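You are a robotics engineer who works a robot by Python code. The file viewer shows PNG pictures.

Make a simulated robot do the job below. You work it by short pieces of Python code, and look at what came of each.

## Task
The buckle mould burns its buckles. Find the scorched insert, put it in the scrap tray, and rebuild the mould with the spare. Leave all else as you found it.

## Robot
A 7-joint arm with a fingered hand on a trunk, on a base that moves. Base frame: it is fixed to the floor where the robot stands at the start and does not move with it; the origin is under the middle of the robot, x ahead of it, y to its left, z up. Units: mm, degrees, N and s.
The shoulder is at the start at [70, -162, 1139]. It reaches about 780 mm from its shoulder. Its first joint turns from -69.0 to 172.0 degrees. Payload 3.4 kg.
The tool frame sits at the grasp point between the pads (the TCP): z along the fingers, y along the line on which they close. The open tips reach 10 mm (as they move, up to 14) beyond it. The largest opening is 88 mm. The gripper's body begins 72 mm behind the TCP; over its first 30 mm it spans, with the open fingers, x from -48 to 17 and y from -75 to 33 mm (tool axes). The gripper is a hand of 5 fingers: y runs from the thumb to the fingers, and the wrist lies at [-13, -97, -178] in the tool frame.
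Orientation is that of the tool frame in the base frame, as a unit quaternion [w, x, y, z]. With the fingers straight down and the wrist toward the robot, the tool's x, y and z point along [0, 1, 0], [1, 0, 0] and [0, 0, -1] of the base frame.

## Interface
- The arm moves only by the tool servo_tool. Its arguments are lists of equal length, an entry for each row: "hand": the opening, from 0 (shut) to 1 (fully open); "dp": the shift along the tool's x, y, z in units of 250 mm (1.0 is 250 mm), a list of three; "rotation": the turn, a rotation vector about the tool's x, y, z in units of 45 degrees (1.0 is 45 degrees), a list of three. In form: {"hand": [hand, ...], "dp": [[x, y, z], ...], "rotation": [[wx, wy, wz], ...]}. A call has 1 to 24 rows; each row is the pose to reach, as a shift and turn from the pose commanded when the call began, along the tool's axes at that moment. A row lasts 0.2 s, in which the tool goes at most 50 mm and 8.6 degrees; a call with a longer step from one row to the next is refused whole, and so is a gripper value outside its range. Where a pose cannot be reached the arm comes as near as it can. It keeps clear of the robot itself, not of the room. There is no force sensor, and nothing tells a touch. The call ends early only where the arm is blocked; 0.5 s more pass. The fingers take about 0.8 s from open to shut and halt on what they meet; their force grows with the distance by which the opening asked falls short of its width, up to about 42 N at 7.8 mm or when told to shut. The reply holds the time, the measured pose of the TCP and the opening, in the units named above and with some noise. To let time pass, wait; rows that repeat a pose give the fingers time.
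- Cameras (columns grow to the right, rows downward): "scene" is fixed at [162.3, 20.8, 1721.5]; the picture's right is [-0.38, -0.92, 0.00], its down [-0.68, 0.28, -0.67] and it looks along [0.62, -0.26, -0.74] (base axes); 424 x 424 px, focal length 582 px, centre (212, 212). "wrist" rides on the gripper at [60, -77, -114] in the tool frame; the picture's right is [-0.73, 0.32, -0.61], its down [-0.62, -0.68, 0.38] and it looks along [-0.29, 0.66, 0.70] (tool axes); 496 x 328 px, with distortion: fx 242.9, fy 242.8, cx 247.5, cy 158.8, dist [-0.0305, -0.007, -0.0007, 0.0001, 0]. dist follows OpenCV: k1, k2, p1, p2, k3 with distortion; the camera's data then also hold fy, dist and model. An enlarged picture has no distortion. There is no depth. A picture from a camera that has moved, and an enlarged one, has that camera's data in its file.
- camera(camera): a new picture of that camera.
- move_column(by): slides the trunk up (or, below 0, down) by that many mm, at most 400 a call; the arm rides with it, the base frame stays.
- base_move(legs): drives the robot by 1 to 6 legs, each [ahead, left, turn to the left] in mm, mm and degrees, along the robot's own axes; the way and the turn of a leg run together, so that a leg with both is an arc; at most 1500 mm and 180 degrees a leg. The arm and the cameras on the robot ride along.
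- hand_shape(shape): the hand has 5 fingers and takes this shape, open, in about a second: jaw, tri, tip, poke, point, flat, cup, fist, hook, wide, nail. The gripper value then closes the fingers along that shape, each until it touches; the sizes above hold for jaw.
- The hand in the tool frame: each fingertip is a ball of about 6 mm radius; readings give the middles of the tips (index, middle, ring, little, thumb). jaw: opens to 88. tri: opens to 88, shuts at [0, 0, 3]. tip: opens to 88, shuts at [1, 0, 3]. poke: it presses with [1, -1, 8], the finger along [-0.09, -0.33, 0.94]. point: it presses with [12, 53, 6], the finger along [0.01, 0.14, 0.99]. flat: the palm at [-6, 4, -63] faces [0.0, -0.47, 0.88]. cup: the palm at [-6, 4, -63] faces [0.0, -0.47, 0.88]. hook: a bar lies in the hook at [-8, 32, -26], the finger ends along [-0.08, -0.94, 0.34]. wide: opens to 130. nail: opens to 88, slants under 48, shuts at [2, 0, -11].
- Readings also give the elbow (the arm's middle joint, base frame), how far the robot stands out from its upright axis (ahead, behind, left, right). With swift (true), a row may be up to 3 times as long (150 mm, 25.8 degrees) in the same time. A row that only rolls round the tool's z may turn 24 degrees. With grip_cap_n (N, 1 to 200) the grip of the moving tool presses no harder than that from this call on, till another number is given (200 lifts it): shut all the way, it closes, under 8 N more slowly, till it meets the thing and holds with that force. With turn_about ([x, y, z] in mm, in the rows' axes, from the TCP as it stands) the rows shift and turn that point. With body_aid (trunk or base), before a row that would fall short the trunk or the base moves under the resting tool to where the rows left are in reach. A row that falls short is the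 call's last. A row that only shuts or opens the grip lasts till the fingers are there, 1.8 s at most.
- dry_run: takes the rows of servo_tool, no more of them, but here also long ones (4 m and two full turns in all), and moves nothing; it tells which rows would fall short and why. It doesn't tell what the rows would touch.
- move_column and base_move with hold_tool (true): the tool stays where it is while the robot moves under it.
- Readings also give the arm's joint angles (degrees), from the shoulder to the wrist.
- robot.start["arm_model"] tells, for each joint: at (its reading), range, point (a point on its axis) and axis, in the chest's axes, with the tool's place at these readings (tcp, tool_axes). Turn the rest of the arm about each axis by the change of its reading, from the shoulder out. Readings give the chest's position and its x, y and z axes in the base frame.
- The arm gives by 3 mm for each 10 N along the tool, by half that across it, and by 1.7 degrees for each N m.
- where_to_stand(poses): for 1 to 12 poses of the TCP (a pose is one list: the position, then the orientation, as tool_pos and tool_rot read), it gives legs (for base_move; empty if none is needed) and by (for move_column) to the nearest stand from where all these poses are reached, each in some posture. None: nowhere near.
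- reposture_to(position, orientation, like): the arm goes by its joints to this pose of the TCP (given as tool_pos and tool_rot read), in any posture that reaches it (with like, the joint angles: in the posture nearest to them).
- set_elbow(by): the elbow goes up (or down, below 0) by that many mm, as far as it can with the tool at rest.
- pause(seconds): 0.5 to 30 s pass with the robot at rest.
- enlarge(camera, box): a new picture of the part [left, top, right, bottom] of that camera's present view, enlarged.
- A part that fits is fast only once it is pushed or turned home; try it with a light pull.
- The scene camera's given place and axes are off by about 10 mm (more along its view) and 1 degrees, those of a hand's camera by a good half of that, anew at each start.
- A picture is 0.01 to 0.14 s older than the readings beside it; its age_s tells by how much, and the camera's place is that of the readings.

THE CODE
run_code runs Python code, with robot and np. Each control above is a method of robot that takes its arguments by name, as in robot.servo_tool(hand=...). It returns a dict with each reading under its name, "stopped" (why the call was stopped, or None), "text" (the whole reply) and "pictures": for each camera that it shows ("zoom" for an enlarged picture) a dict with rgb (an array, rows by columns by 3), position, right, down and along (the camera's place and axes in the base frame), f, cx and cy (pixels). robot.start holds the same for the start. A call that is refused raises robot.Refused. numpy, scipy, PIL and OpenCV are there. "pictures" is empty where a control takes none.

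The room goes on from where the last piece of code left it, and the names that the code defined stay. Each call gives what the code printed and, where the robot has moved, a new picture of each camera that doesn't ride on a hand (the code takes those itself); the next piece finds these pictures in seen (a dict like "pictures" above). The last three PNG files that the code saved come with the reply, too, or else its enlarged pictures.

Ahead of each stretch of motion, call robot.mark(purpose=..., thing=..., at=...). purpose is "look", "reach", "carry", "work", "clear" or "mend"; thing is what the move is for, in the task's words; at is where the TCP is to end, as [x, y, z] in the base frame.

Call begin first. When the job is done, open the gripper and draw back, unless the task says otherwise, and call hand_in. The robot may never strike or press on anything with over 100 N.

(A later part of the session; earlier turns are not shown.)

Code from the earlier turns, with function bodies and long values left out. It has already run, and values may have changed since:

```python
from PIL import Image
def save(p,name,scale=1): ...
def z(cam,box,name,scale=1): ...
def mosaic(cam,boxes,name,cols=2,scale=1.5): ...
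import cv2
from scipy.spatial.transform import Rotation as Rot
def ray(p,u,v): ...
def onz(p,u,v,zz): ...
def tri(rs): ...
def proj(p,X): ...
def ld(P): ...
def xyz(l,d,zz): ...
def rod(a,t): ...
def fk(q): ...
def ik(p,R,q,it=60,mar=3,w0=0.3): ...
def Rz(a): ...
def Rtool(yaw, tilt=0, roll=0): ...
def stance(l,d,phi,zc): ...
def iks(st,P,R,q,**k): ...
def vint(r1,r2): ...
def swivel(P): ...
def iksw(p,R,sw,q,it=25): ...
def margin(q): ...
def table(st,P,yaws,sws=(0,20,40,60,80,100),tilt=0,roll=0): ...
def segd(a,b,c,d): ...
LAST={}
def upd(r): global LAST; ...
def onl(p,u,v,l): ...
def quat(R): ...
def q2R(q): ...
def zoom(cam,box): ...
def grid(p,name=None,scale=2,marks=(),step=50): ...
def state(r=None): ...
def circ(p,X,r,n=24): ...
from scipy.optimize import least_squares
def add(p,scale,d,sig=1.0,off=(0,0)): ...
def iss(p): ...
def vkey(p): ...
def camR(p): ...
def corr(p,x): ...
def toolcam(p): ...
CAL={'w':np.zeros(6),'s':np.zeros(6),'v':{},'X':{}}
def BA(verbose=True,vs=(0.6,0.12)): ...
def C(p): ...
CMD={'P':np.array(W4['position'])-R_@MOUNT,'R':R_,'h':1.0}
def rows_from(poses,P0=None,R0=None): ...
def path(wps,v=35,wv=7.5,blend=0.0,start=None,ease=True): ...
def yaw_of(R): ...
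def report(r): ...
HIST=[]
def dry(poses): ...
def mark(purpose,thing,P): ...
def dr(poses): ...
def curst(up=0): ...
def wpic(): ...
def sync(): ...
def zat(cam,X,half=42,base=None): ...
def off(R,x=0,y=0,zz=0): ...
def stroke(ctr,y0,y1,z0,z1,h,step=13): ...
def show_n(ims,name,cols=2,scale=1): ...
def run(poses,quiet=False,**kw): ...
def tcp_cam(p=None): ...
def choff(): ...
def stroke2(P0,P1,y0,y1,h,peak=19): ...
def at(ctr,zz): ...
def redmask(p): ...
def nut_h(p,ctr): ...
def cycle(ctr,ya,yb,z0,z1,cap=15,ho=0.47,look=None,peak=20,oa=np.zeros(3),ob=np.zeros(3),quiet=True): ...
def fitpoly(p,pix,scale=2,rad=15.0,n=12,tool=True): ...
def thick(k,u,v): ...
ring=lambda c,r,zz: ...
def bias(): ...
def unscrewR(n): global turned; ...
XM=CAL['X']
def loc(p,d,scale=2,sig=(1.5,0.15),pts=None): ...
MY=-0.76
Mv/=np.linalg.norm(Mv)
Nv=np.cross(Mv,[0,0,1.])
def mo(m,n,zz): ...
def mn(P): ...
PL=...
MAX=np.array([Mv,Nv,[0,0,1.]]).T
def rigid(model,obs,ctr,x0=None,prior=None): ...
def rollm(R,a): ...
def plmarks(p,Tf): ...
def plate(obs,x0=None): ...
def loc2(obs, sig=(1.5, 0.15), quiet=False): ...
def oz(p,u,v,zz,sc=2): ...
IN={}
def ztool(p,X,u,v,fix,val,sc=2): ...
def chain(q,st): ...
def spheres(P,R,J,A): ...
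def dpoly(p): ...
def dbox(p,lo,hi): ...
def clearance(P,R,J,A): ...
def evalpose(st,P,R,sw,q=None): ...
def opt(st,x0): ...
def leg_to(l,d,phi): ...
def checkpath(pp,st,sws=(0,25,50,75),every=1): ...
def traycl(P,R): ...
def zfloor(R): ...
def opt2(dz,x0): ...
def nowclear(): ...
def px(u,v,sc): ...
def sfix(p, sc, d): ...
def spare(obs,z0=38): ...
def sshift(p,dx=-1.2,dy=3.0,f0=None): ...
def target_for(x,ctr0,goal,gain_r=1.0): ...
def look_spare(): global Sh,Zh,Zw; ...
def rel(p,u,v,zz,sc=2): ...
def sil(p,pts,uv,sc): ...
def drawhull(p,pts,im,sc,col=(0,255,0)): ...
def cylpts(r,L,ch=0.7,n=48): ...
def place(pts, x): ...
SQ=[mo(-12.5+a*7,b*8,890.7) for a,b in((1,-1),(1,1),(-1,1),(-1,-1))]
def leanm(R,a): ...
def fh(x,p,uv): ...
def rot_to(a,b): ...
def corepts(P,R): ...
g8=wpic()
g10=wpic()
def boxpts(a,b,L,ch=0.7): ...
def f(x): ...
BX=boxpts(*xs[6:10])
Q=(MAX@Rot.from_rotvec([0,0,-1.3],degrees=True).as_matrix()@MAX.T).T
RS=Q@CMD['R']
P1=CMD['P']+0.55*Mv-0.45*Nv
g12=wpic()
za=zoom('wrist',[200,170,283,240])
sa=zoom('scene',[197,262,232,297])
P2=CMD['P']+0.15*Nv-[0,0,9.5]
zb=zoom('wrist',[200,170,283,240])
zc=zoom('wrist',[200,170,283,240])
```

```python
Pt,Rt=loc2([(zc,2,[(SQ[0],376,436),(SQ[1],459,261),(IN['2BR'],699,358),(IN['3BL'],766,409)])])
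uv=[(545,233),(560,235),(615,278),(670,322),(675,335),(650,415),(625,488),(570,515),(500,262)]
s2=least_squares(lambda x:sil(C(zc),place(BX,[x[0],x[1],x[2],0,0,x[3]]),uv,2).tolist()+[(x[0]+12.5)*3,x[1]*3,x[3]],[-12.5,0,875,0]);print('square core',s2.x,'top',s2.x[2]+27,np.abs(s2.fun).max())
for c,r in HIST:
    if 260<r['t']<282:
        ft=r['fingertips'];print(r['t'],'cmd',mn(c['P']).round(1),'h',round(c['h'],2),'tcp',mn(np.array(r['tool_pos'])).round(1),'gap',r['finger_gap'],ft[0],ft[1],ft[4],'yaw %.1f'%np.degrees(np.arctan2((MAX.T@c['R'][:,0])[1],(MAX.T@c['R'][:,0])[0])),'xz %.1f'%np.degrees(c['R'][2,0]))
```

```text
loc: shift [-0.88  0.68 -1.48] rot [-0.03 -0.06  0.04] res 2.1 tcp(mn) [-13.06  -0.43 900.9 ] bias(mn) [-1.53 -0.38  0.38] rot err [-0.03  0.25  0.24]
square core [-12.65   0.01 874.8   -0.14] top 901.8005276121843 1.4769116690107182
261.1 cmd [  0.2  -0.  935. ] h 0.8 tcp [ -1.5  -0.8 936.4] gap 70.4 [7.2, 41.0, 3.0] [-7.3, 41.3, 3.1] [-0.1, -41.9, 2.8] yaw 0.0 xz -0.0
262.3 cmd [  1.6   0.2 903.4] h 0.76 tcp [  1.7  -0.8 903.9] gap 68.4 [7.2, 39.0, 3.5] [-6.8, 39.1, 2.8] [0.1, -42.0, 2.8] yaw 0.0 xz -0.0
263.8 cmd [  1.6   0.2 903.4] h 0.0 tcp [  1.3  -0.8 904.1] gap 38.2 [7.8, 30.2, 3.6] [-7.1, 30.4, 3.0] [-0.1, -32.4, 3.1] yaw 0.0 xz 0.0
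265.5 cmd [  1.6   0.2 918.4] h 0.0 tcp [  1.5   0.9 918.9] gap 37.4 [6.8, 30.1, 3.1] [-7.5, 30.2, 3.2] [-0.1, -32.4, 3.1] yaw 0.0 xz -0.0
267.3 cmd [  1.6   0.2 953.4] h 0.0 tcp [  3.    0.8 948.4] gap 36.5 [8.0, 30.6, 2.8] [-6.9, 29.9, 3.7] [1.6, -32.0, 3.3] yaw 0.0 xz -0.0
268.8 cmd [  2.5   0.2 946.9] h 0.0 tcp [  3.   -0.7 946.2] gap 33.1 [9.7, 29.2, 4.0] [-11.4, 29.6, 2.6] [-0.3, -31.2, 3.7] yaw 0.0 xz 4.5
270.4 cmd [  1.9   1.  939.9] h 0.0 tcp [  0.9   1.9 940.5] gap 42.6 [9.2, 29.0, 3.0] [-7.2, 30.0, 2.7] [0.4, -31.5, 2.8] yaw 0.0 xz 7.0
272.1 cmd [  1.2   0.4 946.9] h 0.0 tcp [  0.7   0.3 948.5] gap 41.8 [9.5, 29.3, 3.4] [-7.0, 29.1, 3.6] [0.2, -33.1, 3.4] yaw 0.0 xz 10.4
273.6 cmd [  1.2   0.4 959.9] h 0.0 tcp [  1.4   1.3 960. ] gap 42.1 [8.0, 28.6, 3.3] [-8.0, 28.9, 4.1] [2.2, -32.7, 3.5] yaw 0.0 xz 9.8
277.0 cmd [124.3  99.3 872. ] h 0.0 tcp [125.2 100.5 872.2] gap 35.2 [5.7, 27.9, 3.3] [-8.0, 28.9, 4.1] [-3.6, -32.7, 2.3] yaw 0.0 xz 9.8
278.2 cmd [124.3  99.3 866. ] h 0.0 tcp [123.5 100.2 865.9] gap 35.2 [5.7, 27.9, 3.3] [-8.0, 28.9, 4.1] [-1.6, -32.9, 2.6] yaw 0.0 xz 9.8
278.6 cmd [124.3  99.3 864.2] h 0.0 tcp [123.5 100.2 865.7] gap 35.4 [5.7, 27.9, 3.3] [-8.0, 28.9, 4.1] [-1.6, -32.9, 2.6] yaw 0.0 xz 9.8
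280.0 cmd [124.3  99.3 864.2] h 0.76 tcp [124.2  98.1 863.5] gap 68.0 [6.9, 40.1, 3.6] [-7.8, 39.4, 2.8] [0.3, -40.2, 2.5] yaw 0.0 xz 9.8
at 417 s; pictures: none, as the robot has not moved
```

```python
x,Tf=plate([(g8,2,{'plFL':(95,137),'plBL':(176,92),'hL':(155,120),'dowL':(203,121),'rh1':(229,152),'bu1':(301,172),'bu2':(410,220),'dowR':(540,270),'rh3':(441,246),'rh2':(334,199)}),
 (g10,2,{'hR':(338,256),'dowR':(311,191),'plFR':(325,347),'plBR':(406,233),'rh3':(121,89),'bu2':(62,15)}),
 (g12,2,{'hR':(482,283),'dowR':(463,244),'rh3':(374,188),'rh2':(269,93),'bu1':(240,48),'bu2':(349,148)})],x0=np.r_[MAX@[122,100,-42],0,0,0])
xP=x.copy();PC=Tf(mo(0,0,898.7));print(ld(PC),mn(PC))
PYAW=xP[5];RP=Rtool(MY+PYAW,1.2)
Pabove=at(PC,936);print(PYAW)
P0=CMD['P'].copy()
pp=path([(P0+[0,0,30],RS,0.3,20),(at(P0+0.3*(Pabove-P0),948),RS,0.5),(Pabove,RP,0.8)],v=40,blend=0.6)
print(dr(pp))
```

```text
plate shift(m,n,z) [122.34 100.61 -43.94] rot about (m,n,z) [-1.43  1.03  1.97] res 2.7 | L hole bottom [243.51  96.65 848.89] R hole bottom [  1.52 105.03 844.63]
[678.06 564.32 854.76] [122.37 100.64 854.76]
1.969162871434846
every row is in reach
at 417 s; pictures: scene
```

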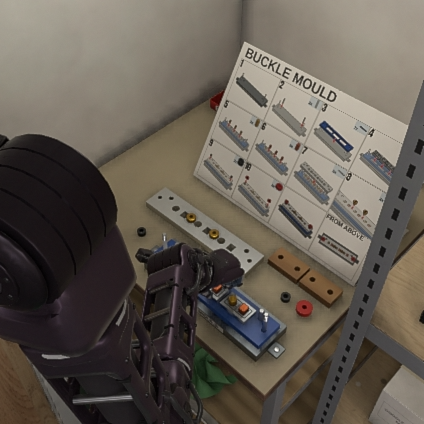

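```python
mark('reach','top plate',at(PC,860.5))
run(pp,quiet=True)
upd(robot.hand_shape(shape='tri'));CMD['h']=1.0
upd(robot.move_column(by=-38));sync();report(LAST);print(mn(CMD['P']))
g13=wpic();grid(g13,'b.png',2)
sa=zoom('scene',[140,180,280,320]);grid(sa,'c.png',2)
```

```text
t 421.6 tcp [678.06 563.54 899.  ] err [0.65 0.25 0.69] rot err [ 0.05 -0.03  0.02] yaw 1.3 gap 87.2 q [ 27.   2. -31.  58. -17. -56.  57.] elbow [ 485.  281. 1143.] chest z 1406.2
[121.7   99.62 898.31]
at 422 s; pictures: scene, b.png, c.png
```

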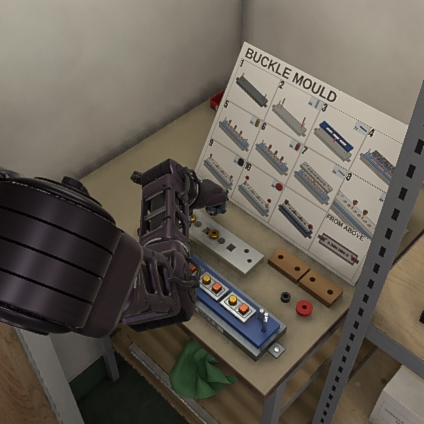

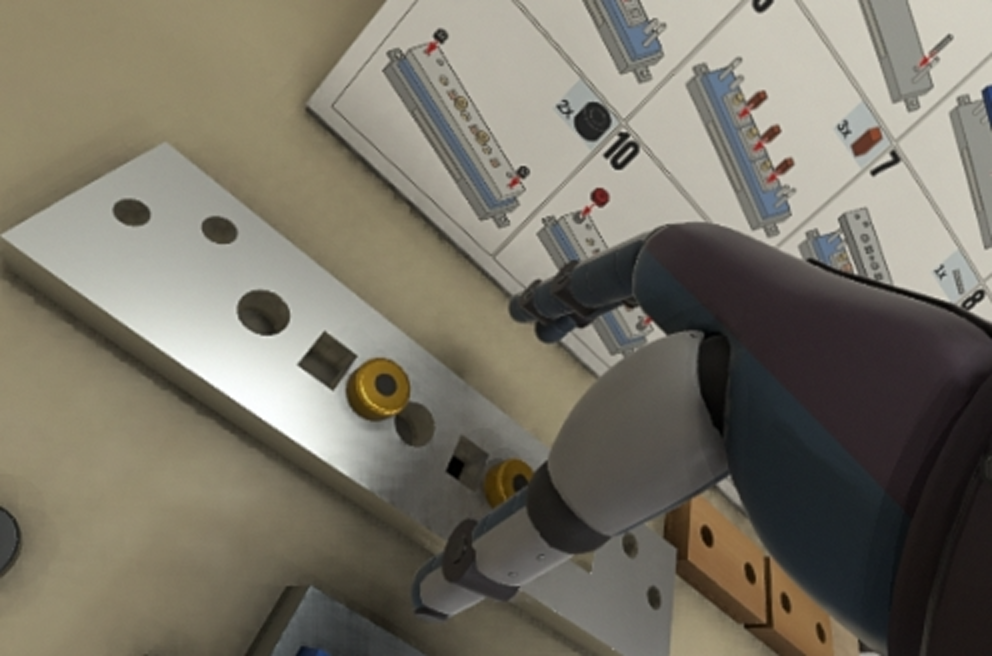

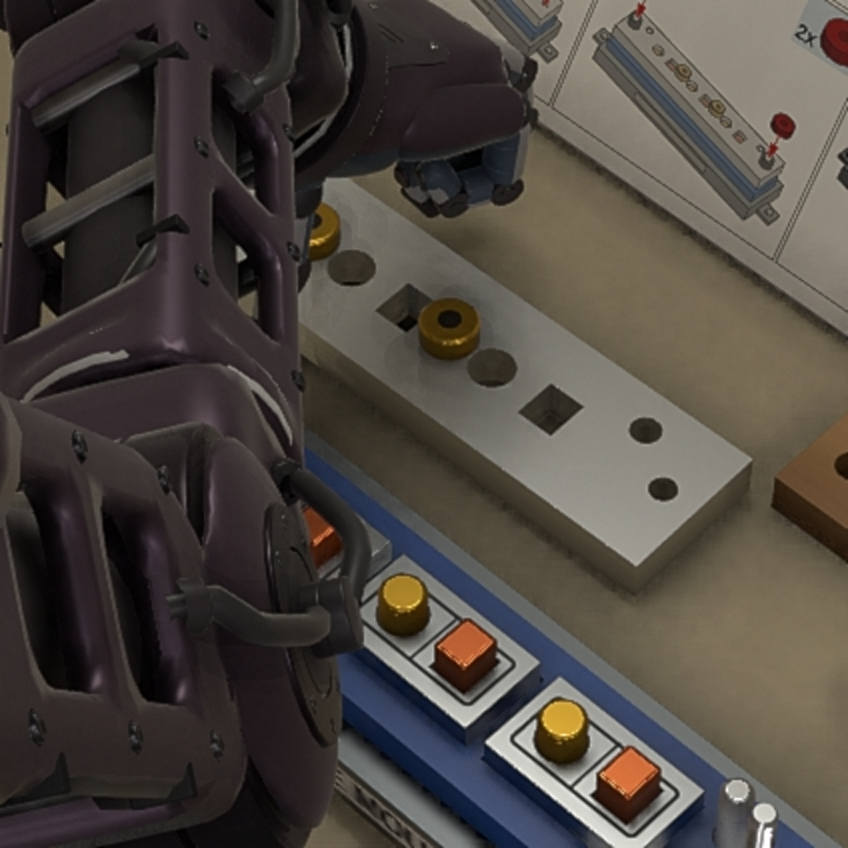

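```python
x,Tf=plate([(g13,2,{'plFL':(1,234),'plBL':(166,142),'hL':(132,212),'dowL':(219,230),'rh1':(263,312),'s1FL':(299,363),'s1BL':(327,331),'s1BR':(358,356),'s1FR':(332,390),'bu1':(386,384),'rh2':(414,425),'dowR':(630,545),'hR':(654,598),'plBR':(676,545)})],x0=xP)
def truetcp(p):
    q=C(p);tc=corr(toolcam(p),CAL['w']);R=camR(q)@camR(tc).T;return q['position']-R@tc['position'],R
Pt,Rt=truetcp(g13);PC=Tf(mo(0,0,898.7))
print('tcp',mn(Pt),'plate centre',mn(PC),'rel',MAX.T@(PC-Pt),'rot rel',MAX.T@Rot.from_matrix(Rot.from_rotvec(x[3:],degrees=True).as_matrix()@Rtool(MY,0)@Rt.T).as_rotvec(degrees=True))
sfix(sa,2,[(IN['2BR'],540,662),(IN['2FR'],467,723),(IN['3BL'],561,679),(IN['3FL'],485,739),(IN['3BR'],703,794)])
print([ (k,oz(sa,u,v,864.5).round(1),mn(Tf(PL[k])).round(1)) for k,(u,v) in {'hR':(663,489),'dowR':(646,430),'plFR':(636,566),'plBR':(752,460),'rh2':(351,268)}.items()])
print({k:mn(v).round(1) for k,v in PL.items()})
```

```text
plate shift(m,n,z) [122.29  99.51 -42.59] rot about (m,n,z) [0.95 0.06 1.53] res 1.8 | L hole bottom [243.34  96.12 848.27] R hole bottom [  1.26 102.58 847.95]
tcp [121.08  99.45 897.66] plate centre [122.29  99.48 856.11] rel [  1.22   0.03 -41.55] rot rel [ 2.42  0.12 -0.5 ]
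scene fix [-1.14  0.91] res 2.29
[('hR', array([  1.2, 103.2, 864.5]), array([  1.2, 102.8, 863.9])), ('dowR', array([ 20.6, 116.9, 864.5]), array([ 20.3, 116.4, 863.7])), ('plFR', array([-12.5,  75.3, 864.5]), array([-12.8,  75. , 864.4])), ('plBR', array([-11.2, 131.2, 864.5]), array([-11.6, 131.2, 863.5])), ('rh2', array([135. ,  99.6, 864.5]), array([134.6,  99.3, 864.1]))]
{'rh1': array([ 74.4,  -0.1, 906.7]), 's1FL': array([ 56.6,  -8. , 906.7]), 's1FR': array([ 42.6,  -8. , 906.7]), 'bu1': array([ 30.9,  -0.1, 915.9]), 'bu2': array([-31. ,  -0.2, 915.9]), 's2FL': array([ -5.7,  -8. , 906.7]), 's2BL': array([ -5.7,   7.9, 906.7]), 's3FL': array([-67.8,  -8.1, 906.7]), 's3FR': array([-81.8,  -8.1, 906.7]), 's3BL': array([-67.8,   7.8, 906.7]), 's3BR': array([-81.8,   7.9, 906.7]), 'plFL': array([133.7, -28.1, 906.7]), 'plFR': array([-134.4,  -28.2,  906.7]), 'plBR': array([-134.7,   28. ,  906.7]), 'dowL': array([102. ,  13.9, 906.7]), 'dowR': array([-102.4,   14.1,  906.7]), 's1BL': array([ 56.6,   7.9, 906.7]), 's1BR': array([ 42.6,   7.9, 906.7]), 'hR': array([-121.1,    0. ,  906.7]), 'hL': array([121.1,  -0. , 906.7]), 'plBL': array([133.7,  27.9, 906.7]), 's2FR': array([-19.7,  -8. , 906.7]), 's2BR': array([-19.7,   7.9, 906.7]), 'rh2': array([ 12.3,  -0. , 906.7]), 'rh3': array([-49.8,  -0. , 906.7])}
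at 422 s; pictures: none, as the robot has not moved
```

```python
RP=Rz(-0.4)@CMD['R']
G=at(CMD['P']+1.0*Mv+0.2*Nv,860.6)
mark('reach','top plate',G)
pp=path([(at(G,880),RP,0.8),(G,RP,0.76,7)],v=16);print(dr(pp));assert 'every' in dr(pp)
run(pp)
g14=wpic();grid(g14,'b.png',2);za=zoom('wrist',[190,130,310,290]);grid(za,'a.png',2);print(LAST['fingertips'])
```

```text
every row is in reach
t 423.2 tcp [678.93 562.28 861.2 ] err [ 0.53 -1.22  0.6 ] rot err [ 0.    0.2  -0.05] yaw 0.8 gap 72.5 q [ 30.  -2. -32.  43. -21. -46.  63.] elbow [ 505.  285. 1151.] chest z 1406.2
[[7.2, 38.7, 4.8], [-6.9, 40.5, 3.3], [-20.3, -6.3, -46.1], [-31.2, -6.1, -50.9], [-0.1, -40.2, 2.9]]
at 423 s; pictures: scene, b.png, a.png
```

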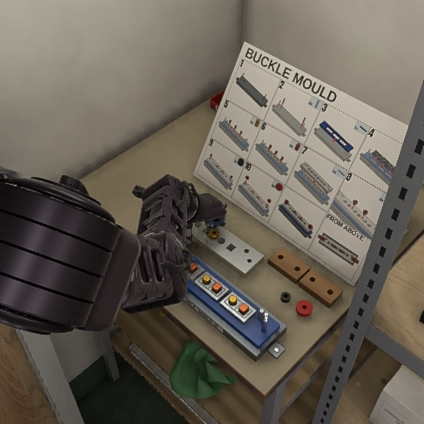

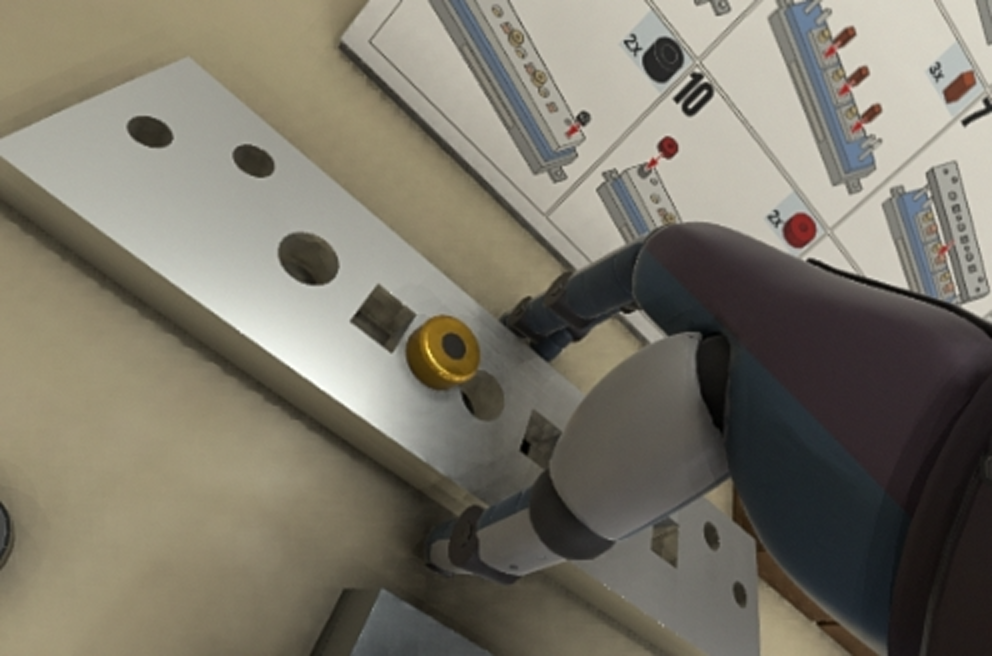

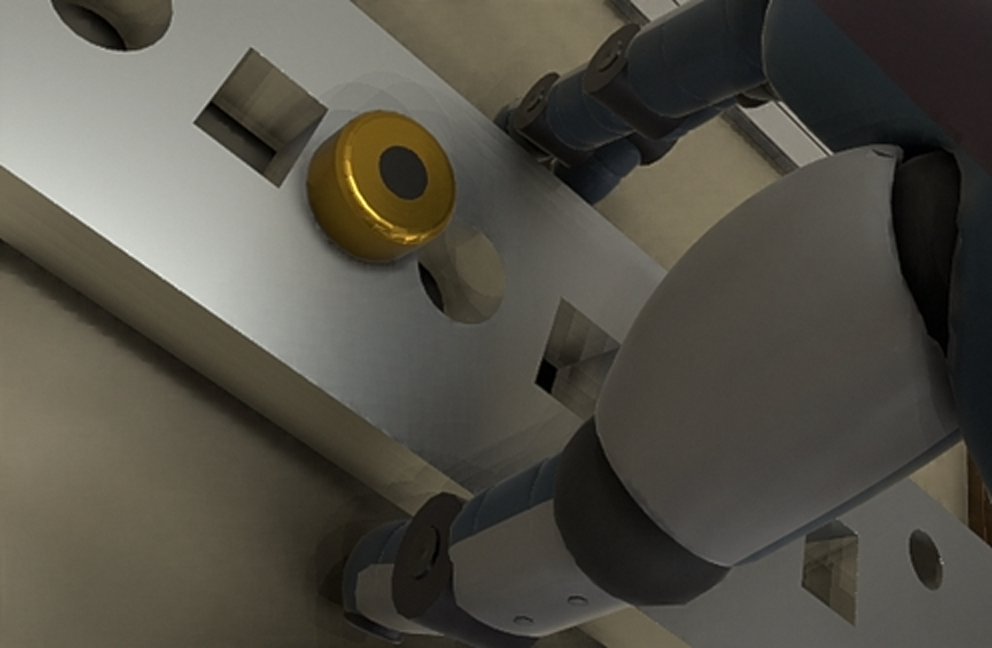

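```python
def relplate(x,Tf,p):
    Pt,Rt=truetcp(p);PC=Tf(mo(0,0,898.7))
    print('tcp',mn(Pt),'plate centre',mn(PC),'in tool',Rt.T@(PC-Pt),'rot rel',MAX.T@Rot.from_matrix(Rot.from_rotvec(x[3:],degrees=True).as_matrix()@Rtool(MY,0)@Rt.T).as_rotvec(degrees=True))
o14={'plBL':(189,57),'hL':(150,131),'dowL':(253,160),'rh1':(308,258),'s1FL':(350,320),'s1BL':(380,284),'s1BR':(416,314),'s1FR':(392,352),'bu1':(454,346),'dowR':(712,535),'hR':(740,594),'plBR':(755,540),'s3FL':(651,548),'s3FR':(676,569)}
x,Tf=plate([(g14,2,o14)],x0=x);relplate(x,Tf,g14)
Pt,Rt=truetcp(g14);e=Rt.T@(Tf(mo(0,0,898.7))-Pt)
assert abs(e[0])<1.5 and abs(e[1])<2.5
run([(G,RP,0.0)],grip_cap_n=24);print(LAST['fingertips'])
g15=wpic()
Pl=G+[0,0,10]
mark('carry','top plate',Pl)
run(path([(Pl,RP,0)],v=5));print(LAST['fingertips'])
g16=wpic();grid(g15,'a.png',2);grid(g16,'b.png',2)
```

```text
plate shift(m,n,z) [121.94 100.2  -41.35] rot about (m,n,z) [ 0.28 -0.02  1.51] res 1.1 | L hole bottom [242.98  96.96 849.32] R hole bottom [  0.9  103.35 849.38]
tcp [122.44 100.53 860.68] plate centre [121.94 100.19 857.35] in tool [-0.49 -0.44  3.32] rot rel [ 1.79  0.03 -0.04]
t 425.5 tcp [678.43 562.17 861.2 ] err [ 0.03 -1.33  0.6 ] rot err [0.25 0.13 0.09] yaw 1.0 gap 50.7 q [ 30.  -2. -31.  43. -21. -46.  63.] elbow [ 505.  287. 1150.] chest z 1406.2
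[[7.3, 32.5, 5.9], [-7.3, 32.8, 3.2], [-21.3, -4.6, -54.6], [-30.4, -5.2, -59.1], [1.3, -29.4, 2.7]]
t 427.5 tcp [679.75 560.89 872.3 ] err [ 1.35 -2.61  1.7 ] rot err [ 0.25  0.13 -0.05] yaw 0.8 gap 50.2 q [ 28.  -1. -31.  48. -20. -50.  61.] elbow [ 501.  282. 1147.] chest z 1407.0
[[7.3, 32.5, 5.9], [-6.9, 33.1, 3.4], [-21.2, -4.1, -55.7], [-30.7, -4.4, -60.1], [0.1, -28.8, 3.4]]
at 427 s; pictures: scene, a.png, b.png
```

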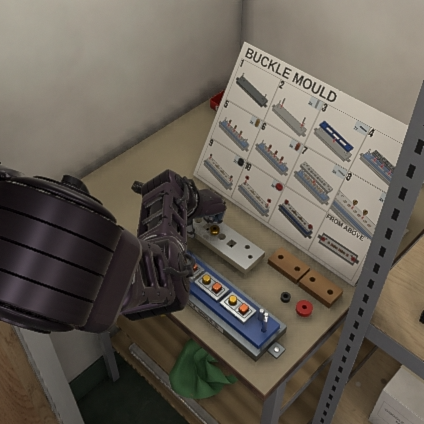

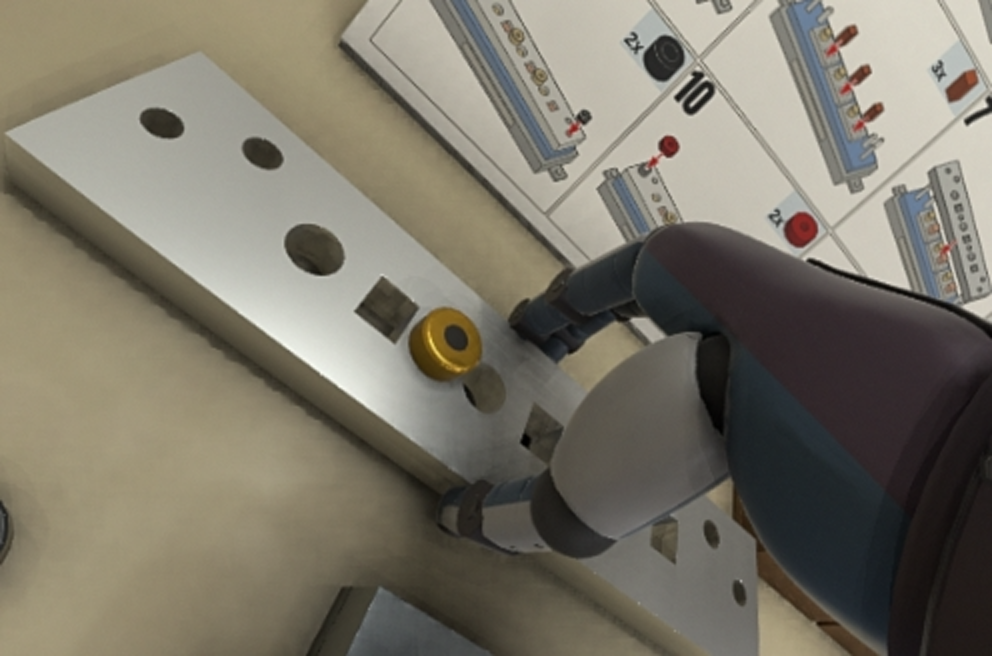

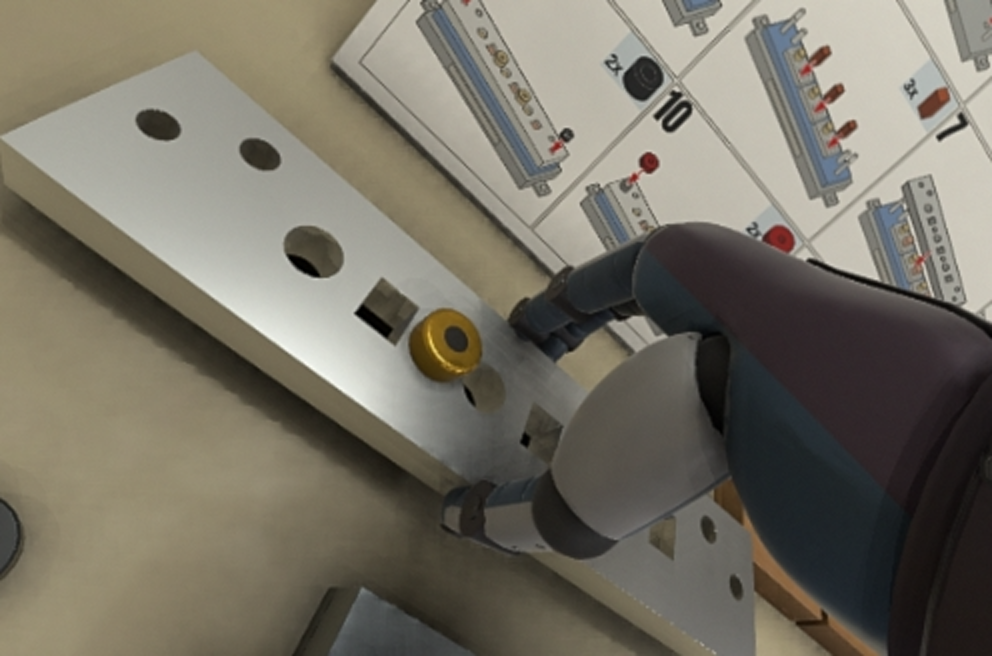

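```python
o16={'plFL':(2,137),'plBL':(195,51),'hL':(158,124),'dowL':(259,154),'rh1':(313,251),'s1FL':(355,313),'s1BL':(385,277),'s1BR':(420,308),'s1FR':(396,345),'bu1':(456,338),'dowR':(709,529),'hR':(736,587),'plBR':(751,534),'s3FL':(649,543),'s3FR':(673,562)}
x,Tf=plate([(g16,2,o16)],x0=x);relplate(x,Tf,g16)
Pg,Rg=target_for(x,mo(0,0,900),mo(0,0,900+(936.5-890.7)))
print(mn(Pg),MAX.T@Rot.from_matrix(Rg@CMD['R'].T).as_rotvec(degrees=True))
P0=CMD['P'].copy()
pp=path([(at(P0+0.1*(Pg-P0),925),Rg,0,22),(at(P0+0.35*(Pg-P0),956),Rg,0),(at(Pg,956),Rg,0),(Pg,Rg,0,4)],v=26,blend=0.6)
print(len(pp),dr(pp));assert np.degrees(Rot.from_matrix(Rg@CMD['R'].T).magnitude())<4
mark('carry','top plate',Pg)
run(pp);print(LAST['fingertips'])
g17=wpic();grid(g17,'b.png',2)
za=zoom('wrist',[40,30,165,150]);grid(za,'a.png',2)
sa=zoom('scene',[235,290,295,350]);grid(sa,'c.png',2)
```

```text
plate shift(m,n,z) [123.3  100.42 -32.27] rot about (m,n,z) [0.31 0.47 1.54] res 1.6 | L hole bottom [244.41  97.12 859.42] R hole bottom [  2.34 103.62 857.43]
tcp [123.5   98.03 870.27] plate centre [123.31 100.42 866.43] in tool [-0.25  2.3   3.89] rot rel [ 1.41  0.5  -0.13]
[ -0.56  -0.64 948.67] [-0.31 -0.47 -1.54]
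12 every row is in reach
t 430.6 tcp [558.67 460.99 950.7 ] err [ 2.18 -0.44  2.03] rot err [0.37 0.35 0.2 ] yaw -0.4 gap 49.9 q [  0.  19. -26. 109. -13. -76.  52.] elbow [ 349.  186. 1109.] chest z 1406.5
[[7.3, 32.5, 5.9], [-6.9, 33.1, 3.4], [-21.2, -4.1, -55.7], [-30.7, -4.4, -60.1], [0.1, -28.8, 3.4]]
at 431 s; pictures: scene, b.png, a.png, c.png
```

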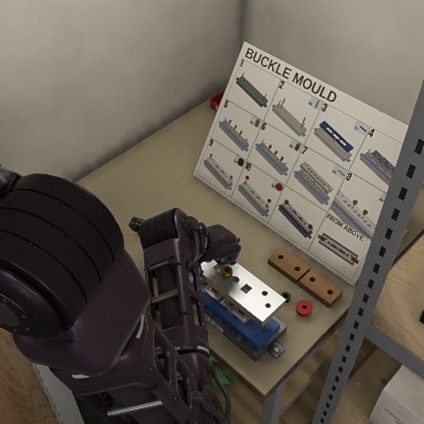

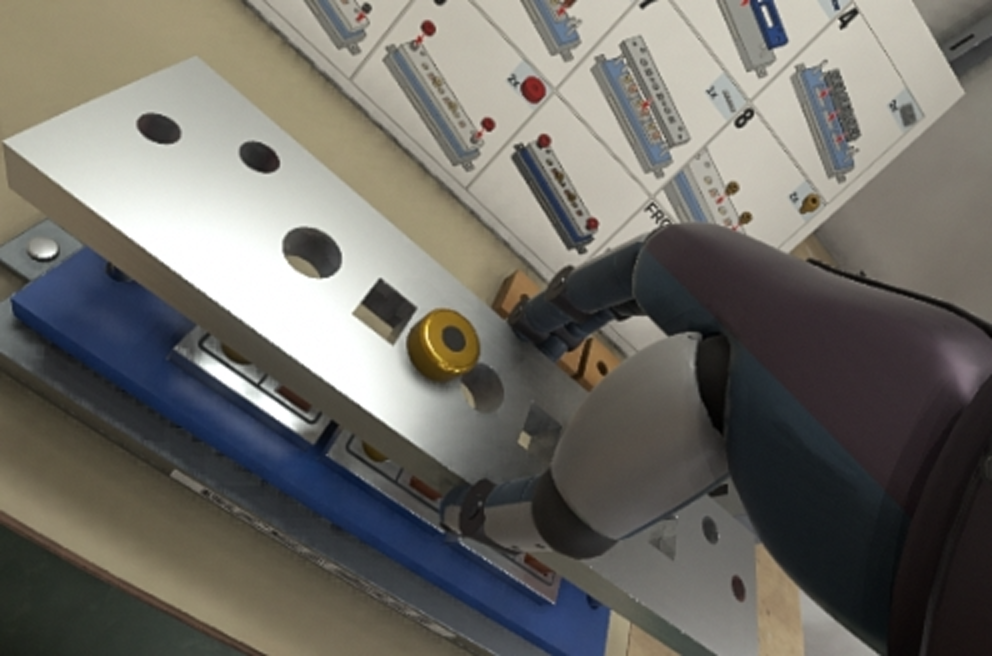

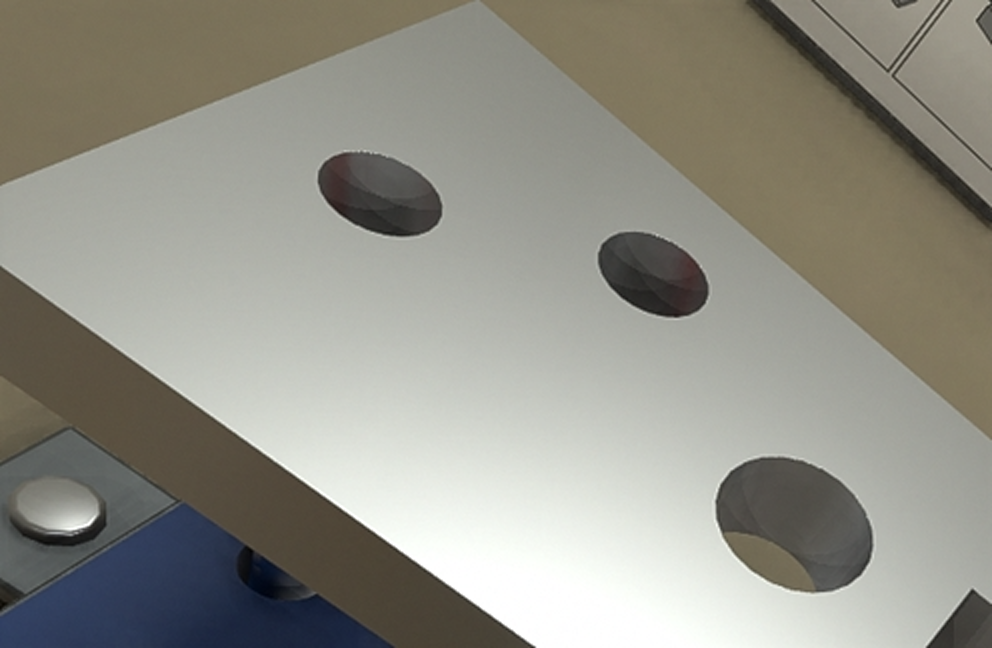

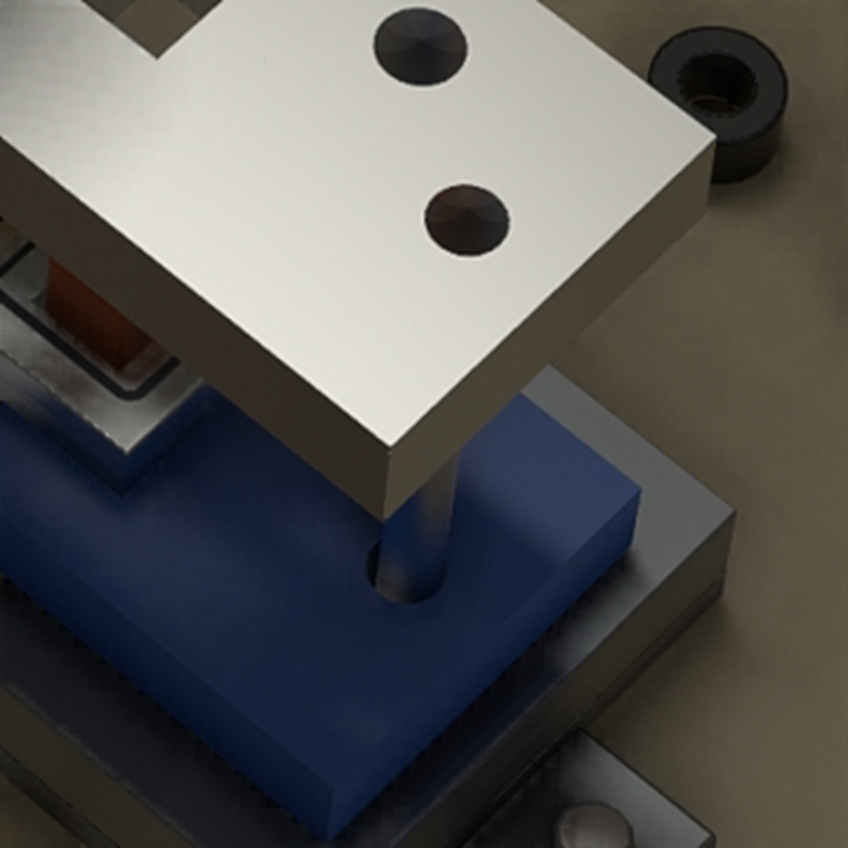

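```python
B1=[0,55,150,190];B2=[255,235,395,328];B3=[130,125,250,240]
z1=zoom('wrist',B1);z2=zoom('wrist',B2);z3=zoom('wrist',B3)
grid(z1,'a.png',2);grid(z2,'b.png',2);grid(z3,'c.png',2);print(z1['rgb'].shape,z2['rgb'].shape,z3['rgb'].shape)
```

```text
(324, 496, 3) (324, 496, 3) (324, 496, 3)
at 431 s; pictures: a.png, b.png, c.png
```

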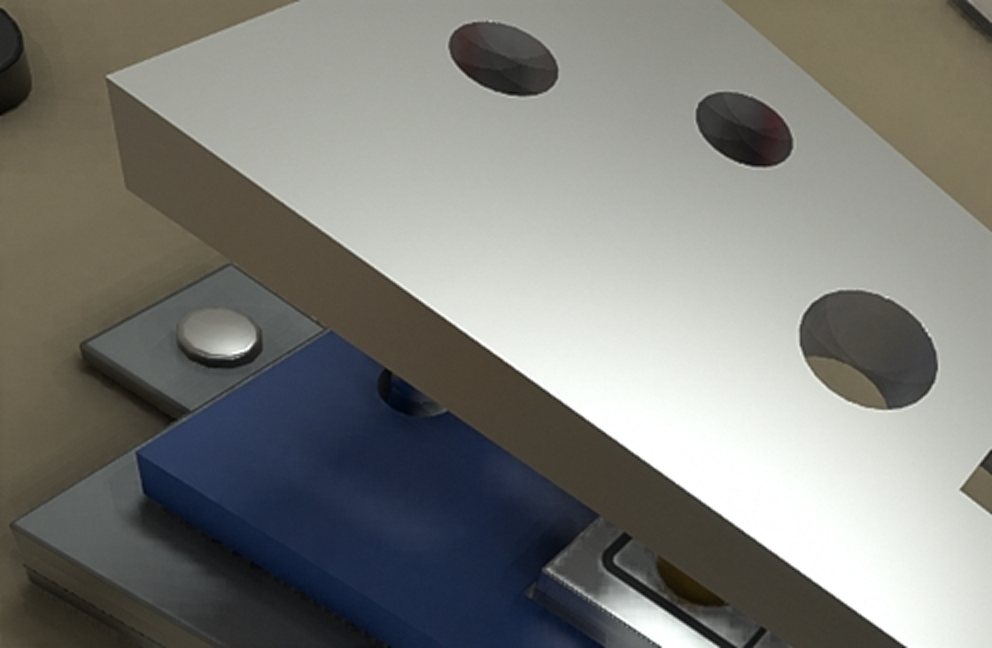

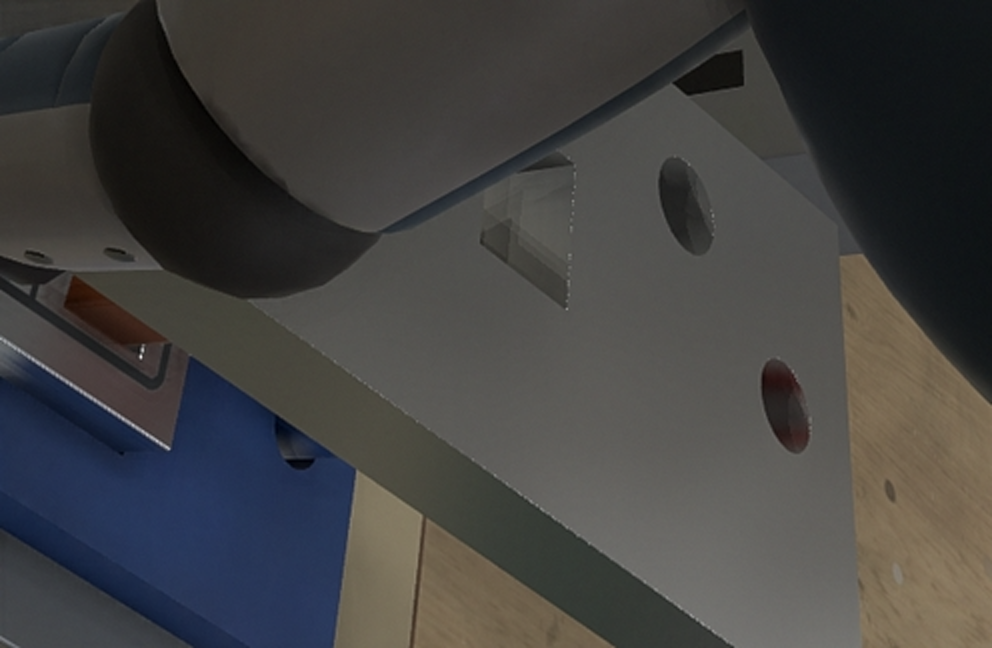

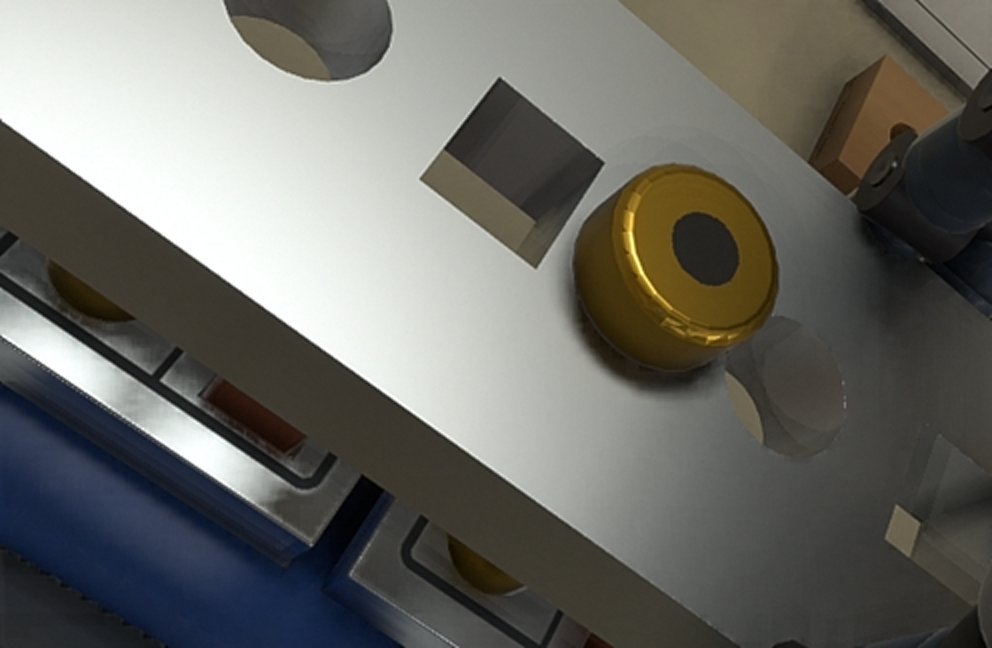

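```python
FX=dict(IN);FX.update(XM)
FX['blFR']=mo(-133.9,-28.2,882.2);FX['blBR']=mo(-133.9,28.2,882.2);FX['baBR']=mo(-139.6,39.7,868.4)
PL['plFLb']=at(PL['plFL'],890.7);PL['plFRb']=at(PL['plFR'],890.7);PL['plBRb']=at(PL['plBR'],890.7)
fix={'z1':{'blFL':(136,451),'baFL':(10,527),'1FL':(542,570)},'z2':{'3FR':(170,448)},'z3':{'1FR':(313,545),'2FL':(348,573)},'sa':{'3FR':(127,452),'blFR':(331,784),'blBR':(640,488),'baBR':(735,511)}}
mov={'z1':{'plFL':(107,77),'plFLb':(125,187),'hL':(503,58),'dowL':(744,129),'rh1':(868,349)},'z2':{'dowR':(686,206),'hR':(786,405),'plBR':(837,223),'s3FL':(480,241),'s3FR':(568,311)},
 'z3':{'s1FL':(420,178),'s1BL':(499,77),'s1BR':(605,161),'s1FR':(537,269),'bu1':(706,249),'s2FL':(884,538)},'za':{'plBL':(479,0),'hL':(380,194),'dowL':(653,274)},
 'sa':{'plFR':(390,446),'plFRb':(385,519),'plBR':(716,136),'hR':(467,220),'dowR':(420,47),'s3FR':(157,58)}}
pics={'z1':z1,'z2':z2,'z3':z3,'za':za,'sa':sa}
def solve(pics,fix,mov,x0):
    Pt,Rt=loc2([(pics[k],2,[(FX[n],*uv) for n,uv in fix.get(k,{}).items()]) for k in pics if k[0]=='z'])
    for k in pics:
        if k[0]=='s': sfix(pics[k],2,[(FX[n],*uv) for n,uv in fix[k].items()])
    x,Tf=plate([(pics[k],2,mov[k]) for k in pics if k[0]=='z'],x0=x0);print('  (wrist only above; both below)')
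    x,Tf=plate([(pics[k],2,mov[k]) for k in pics],x0=x0)
    print('in tool',Rt.T@(Tf(mo(0,0,898.7))-Pt));return x,Tf
x,Tf=solve(pics,fix,mov,np.r_[0,0,46,0,0,0.])
for k in pics:
    print(k,{n:(px(*uv,2)-proj(C(pics[k]),Tf(PL[n]))).round(1).tolist() for n,uv in mov[k].items()},{n:(px(*uv,2)-proj(C(pics[k]),FX[n])).round(1).tolist() for n,uv in fix.get(k,{}).items()})
```

```text
loc: shift [-0.04  1.32  1.05] rot [ 0.1  -0.12  0.02] res 2.6 tcp(mn) [ -0.53  -0.06 950.38] bias(mn) [0.02 0.58 1.71] rot err [0.35 0.39 0.41]
scene fix [-0.95  2.94] res 3.08
plate shift(m,n,z) [-0.65  2.37 47.41] rot about (m,n,z) [-0.22 -0.51  0.04] res 1.7 | L hole bottom [120.35   2.32 937.04] R hole bottom [-121.81    2.5   939.19]
  (wrist only above; both below)
plate shift(m,n,z) [-0.42  2.3  47.42] rot about (m,n,z) [-0.18 -0.66 -0.1 ] res 2.5 | L hole bottom [120.54   2.55 936.73] R hole bottom [-121.6     2.12  939.52]
in tool [0.09 2.26 4.31]
z1 {'plFL': [0.4, 0.9], 'plFLb': [-0.5, -0.7], 'hL': [0.0, 0.8], 'dowL': [0.5, 0.1], 'rh1': [-0.9, 0.2]} {'blFL': [-0.8, -0.3], 'baFL': [1.3, -0.3], '1FL': [-0.2, 0.5]}
z2 {'dowR': [-0.8, -0.1], 'hR': [0.2, -0.3], 'plBR': [-1.3, -2.3], 's3FL': [-0.7, -1.6], 's3FR': [0.3, 0.1]} {'3FR': [0.8, 0.0]}
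z3 {'s1FL': [1.5, 0.8], 's1BL': [1.3, 0.7], 's1BR': [2.0, 0.2], 's1FR': [2.2, 1.8], 'bu1': [1.4, 1.2], 's2FL': [-0.7, -0.3]} {'1FR': [1.3, 0.3], '2FL': [-2.6, -0.0]}
za {'plBL': [0.1, -0.6], 'hL': [0.4, 1.2], 'dowL': [0.5, 0.2]} {}
sa {'plFR': [-2.2, 0.0], 'plFRb': [-0.4, -1.9], 'plBR': [-2.5, -1.1], 'hR': [-0.8, 0.7], 'dowR': [-2.1, -0.4], 's3FR': [-1.7, -0.8]} {'3FR': [-0.5, 0.3], 'blFR': [-1.3, -1.1], 'blBR': [-1.3, 2.0], 'baBR': [3.1, -1.1]}
at 431 s; pictures: none, as the robot has not moved
```

```python
BOX={'z1':('wrist',B1),'z2':('wrist',B2),'z3':('wrist',B3),'za':('wrist',[40,30,165,150]),'sa':('scene',[235,290,295,350])}
def gray(p): 
    g=cv2.cvtColor(np.ascontiguousarray(p['rgb'].astype('uint8')),cv2.COLOR_RGB2GRAY).astype('float32');return cv2.copyMakeBorder(cv2.GaussianBlur(g,(0,0),0.8),80,80,80,80,cv2.BORDER_REPLICATE)
def trk(g0,g1,uv,guess,w=12,sr=14):
    a=(np.array(uv)+.5)/2-.5+80;b=(np.array(guess)+.5)/2-.5+80
    t=cv2.getRectSubPix(g0,(2*w+1,2*w+1),tuple(map(float,a)));s_=cv2.getRectSubPix(g1,(2*(w+sr)+1,)*2,tuple(map(float,b)))
    r=cv2.matchTemplate(s_,t,cv2.TM_CCOEFF_NORMED);_,mx,_,(i,j)=cv2.minMaxLoc(r)
    if not(0<i<2*sr and 0<j<2*sr): return None,0
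    di=0.5*(r[j,i-1]-r[j,i+1])/(r[j,i-1]-2*r[j,i]+r[j,i+1]);dj=0.5*(r[j-1,i]-r[j+1,i])/(r[j-1,i]-2*r[j,i]+r[j+1,i])
    return tuple((b+[i+di-sr,j+dj-sr]-80+.5)*2-.5),mx
REF=dict(pics=pics,fix=fix,mov=mov,x=x.copy(),P=CMD['P'].copy(),R=CMD['R'].copy(),Tf=Tf)
def retrack(ref,dshift=np.zeros(3)):
    np_={k:zoom(*BOX[k]) for k in ref['pics']};dR=CMD['R']@ref['R'].T
    mv=lambda X:CMD['P']+dR@(X-ref['P'])
    f2={};m2={};vis=[]
    for k,p in np_.items():
        p0=ref['pics'][k];q0=C(p0);g0,g1=gray(p0),gray(p);f2[k]={};m2[k]={};im=grid(p,None,2)
        for src,dst,ismov in((ref['fix'].get(k,{}),f2[k],0),(ref['mov'].get(k,{}),m2[k],1)):
            for n,uv in src.items():
                X0=ref['Tf'](PL[n]) if ismov else FX[n];X1=mv(X0)+dshift if ismov else X0
                if k[0]=='z': X1=ref['P']+dR.T@(X1-CMD['P'])
                gs=np.array(uv)+2*(proj(q0,X1)-proj(q0,X0))
                w=32 if n in('hL','hR','dowL','dowR','bu1') else 42 if n[:2]=='rh' else 11
                u,c=trk(g0,g1,uv,gs,w)
                H,W=im.shape[:2]
                if u is not None and c>0.85 and 4<u[0]<W-4 and 4<u[1]<H-4: dst[n]=u;cv2.drawMarker(im,(int(round(u[0])),int(round(u[1]))),(0,255,0) if ismov else(255,0,255),cv2.MARKER_CROSS,15,1)
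                else: print('lost',k,n,round(c,2))
        vis.append(im)
    Image.fromarray(np.vstack([vis[0],vis[1]])).save('a.png');Image.fromarray(vis[-1]).save('c.png');Image.fromarray(vis[2]).save('b.png')
    x,Tf=solve(np_,f2,m2,ref['x'])
    return dict(pics=np_,fix=f2,mov=m2,x=x.copy(),P=CMD['P'].copy(),R=CMD['R'].copy(),Tf=Tf)
xg=x.copy();xg[3:]-=MAX@np.array([0,-0.2,0])
Pg,Rg=target_for(xg,mo(0,0,900),mo(0,0,900+(933.4-890.7)))
print(mn(Pg)-mn(CMD['P']),MAX.T@Rot.from_matrix(Rg@CMD['R'].T).as_rotvec(degrees=True))
assert np.linalg.norm(Pg-CMD['P'])<7
mark('carry','top plate',Pg)
run(path([(Pg+[0,0,2],Rg,0),(Pg,Rg,0,2)],v=3));print(LAST['fingertips'])
R2=retrack(REF)
```

```text
[ 0.41 -2.3  -4.72] [0.18 0.46 0.1 ]
t 431.8 tcp [557.35 458.24 944.4 ] err [ 0.42 -0.89  0.44] rot err [ 0.31 -0.08  0.1 ] yaw -0.4 gap 49.9 q [ -0.  19. -26. 108. -14. -75.  53.] elbow [ 349.  185. 1111.] chest z 1406.5
[[7.3, 32.5, 5.9], [-6.9, 33.1, 3.4], [-21.2, -4.1, -55.7], [-30.7, -4.4, -60.1], [1.6, -28.7, 2.7]]
lost z1 plFL 0
lost z1 plFLb 0
lost z2 hR 0
lost z2 plBR 0
lost za plBL 0.74
lost sa plFR 0
lost sa plFRb 0
lost sa plBR 0
loc: shift [-1.75  1.25  1.27] rot [ 0.13 -0.16 -0.02] res 3.1 tcp(mn) [ -0.47  -2.3  943.91] bias(mn) [-0.32  0.64 -0.05] rot err [ 0.19 -0.11  0.3 ]
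scene fix [-1.    2.99] res 3.12
plate shift(m,n,z) [-0.03  0.24 40.8 ] rot about (m,n,z) [-0.5   0.01 -1.52] res 1.8 | L hole bottom [121.01   3.54 931.53] R hole bottom [-121.06   -2.9   931.48]
  (wrist only above; both below)
plate shift(m,n,z) [ 0.09  0.18 40.86] rot about (m,n,z) [-0.37 -0.1  -1.62] res 1.9 | L hole bottom [121.11   3.66 931.36] R hole bottom [-120.96   -3.19  931.77]
in tool [0.56 2.39 4.4 ]
at 432 s; pictures: scene, a.png, c.png, b.png
```

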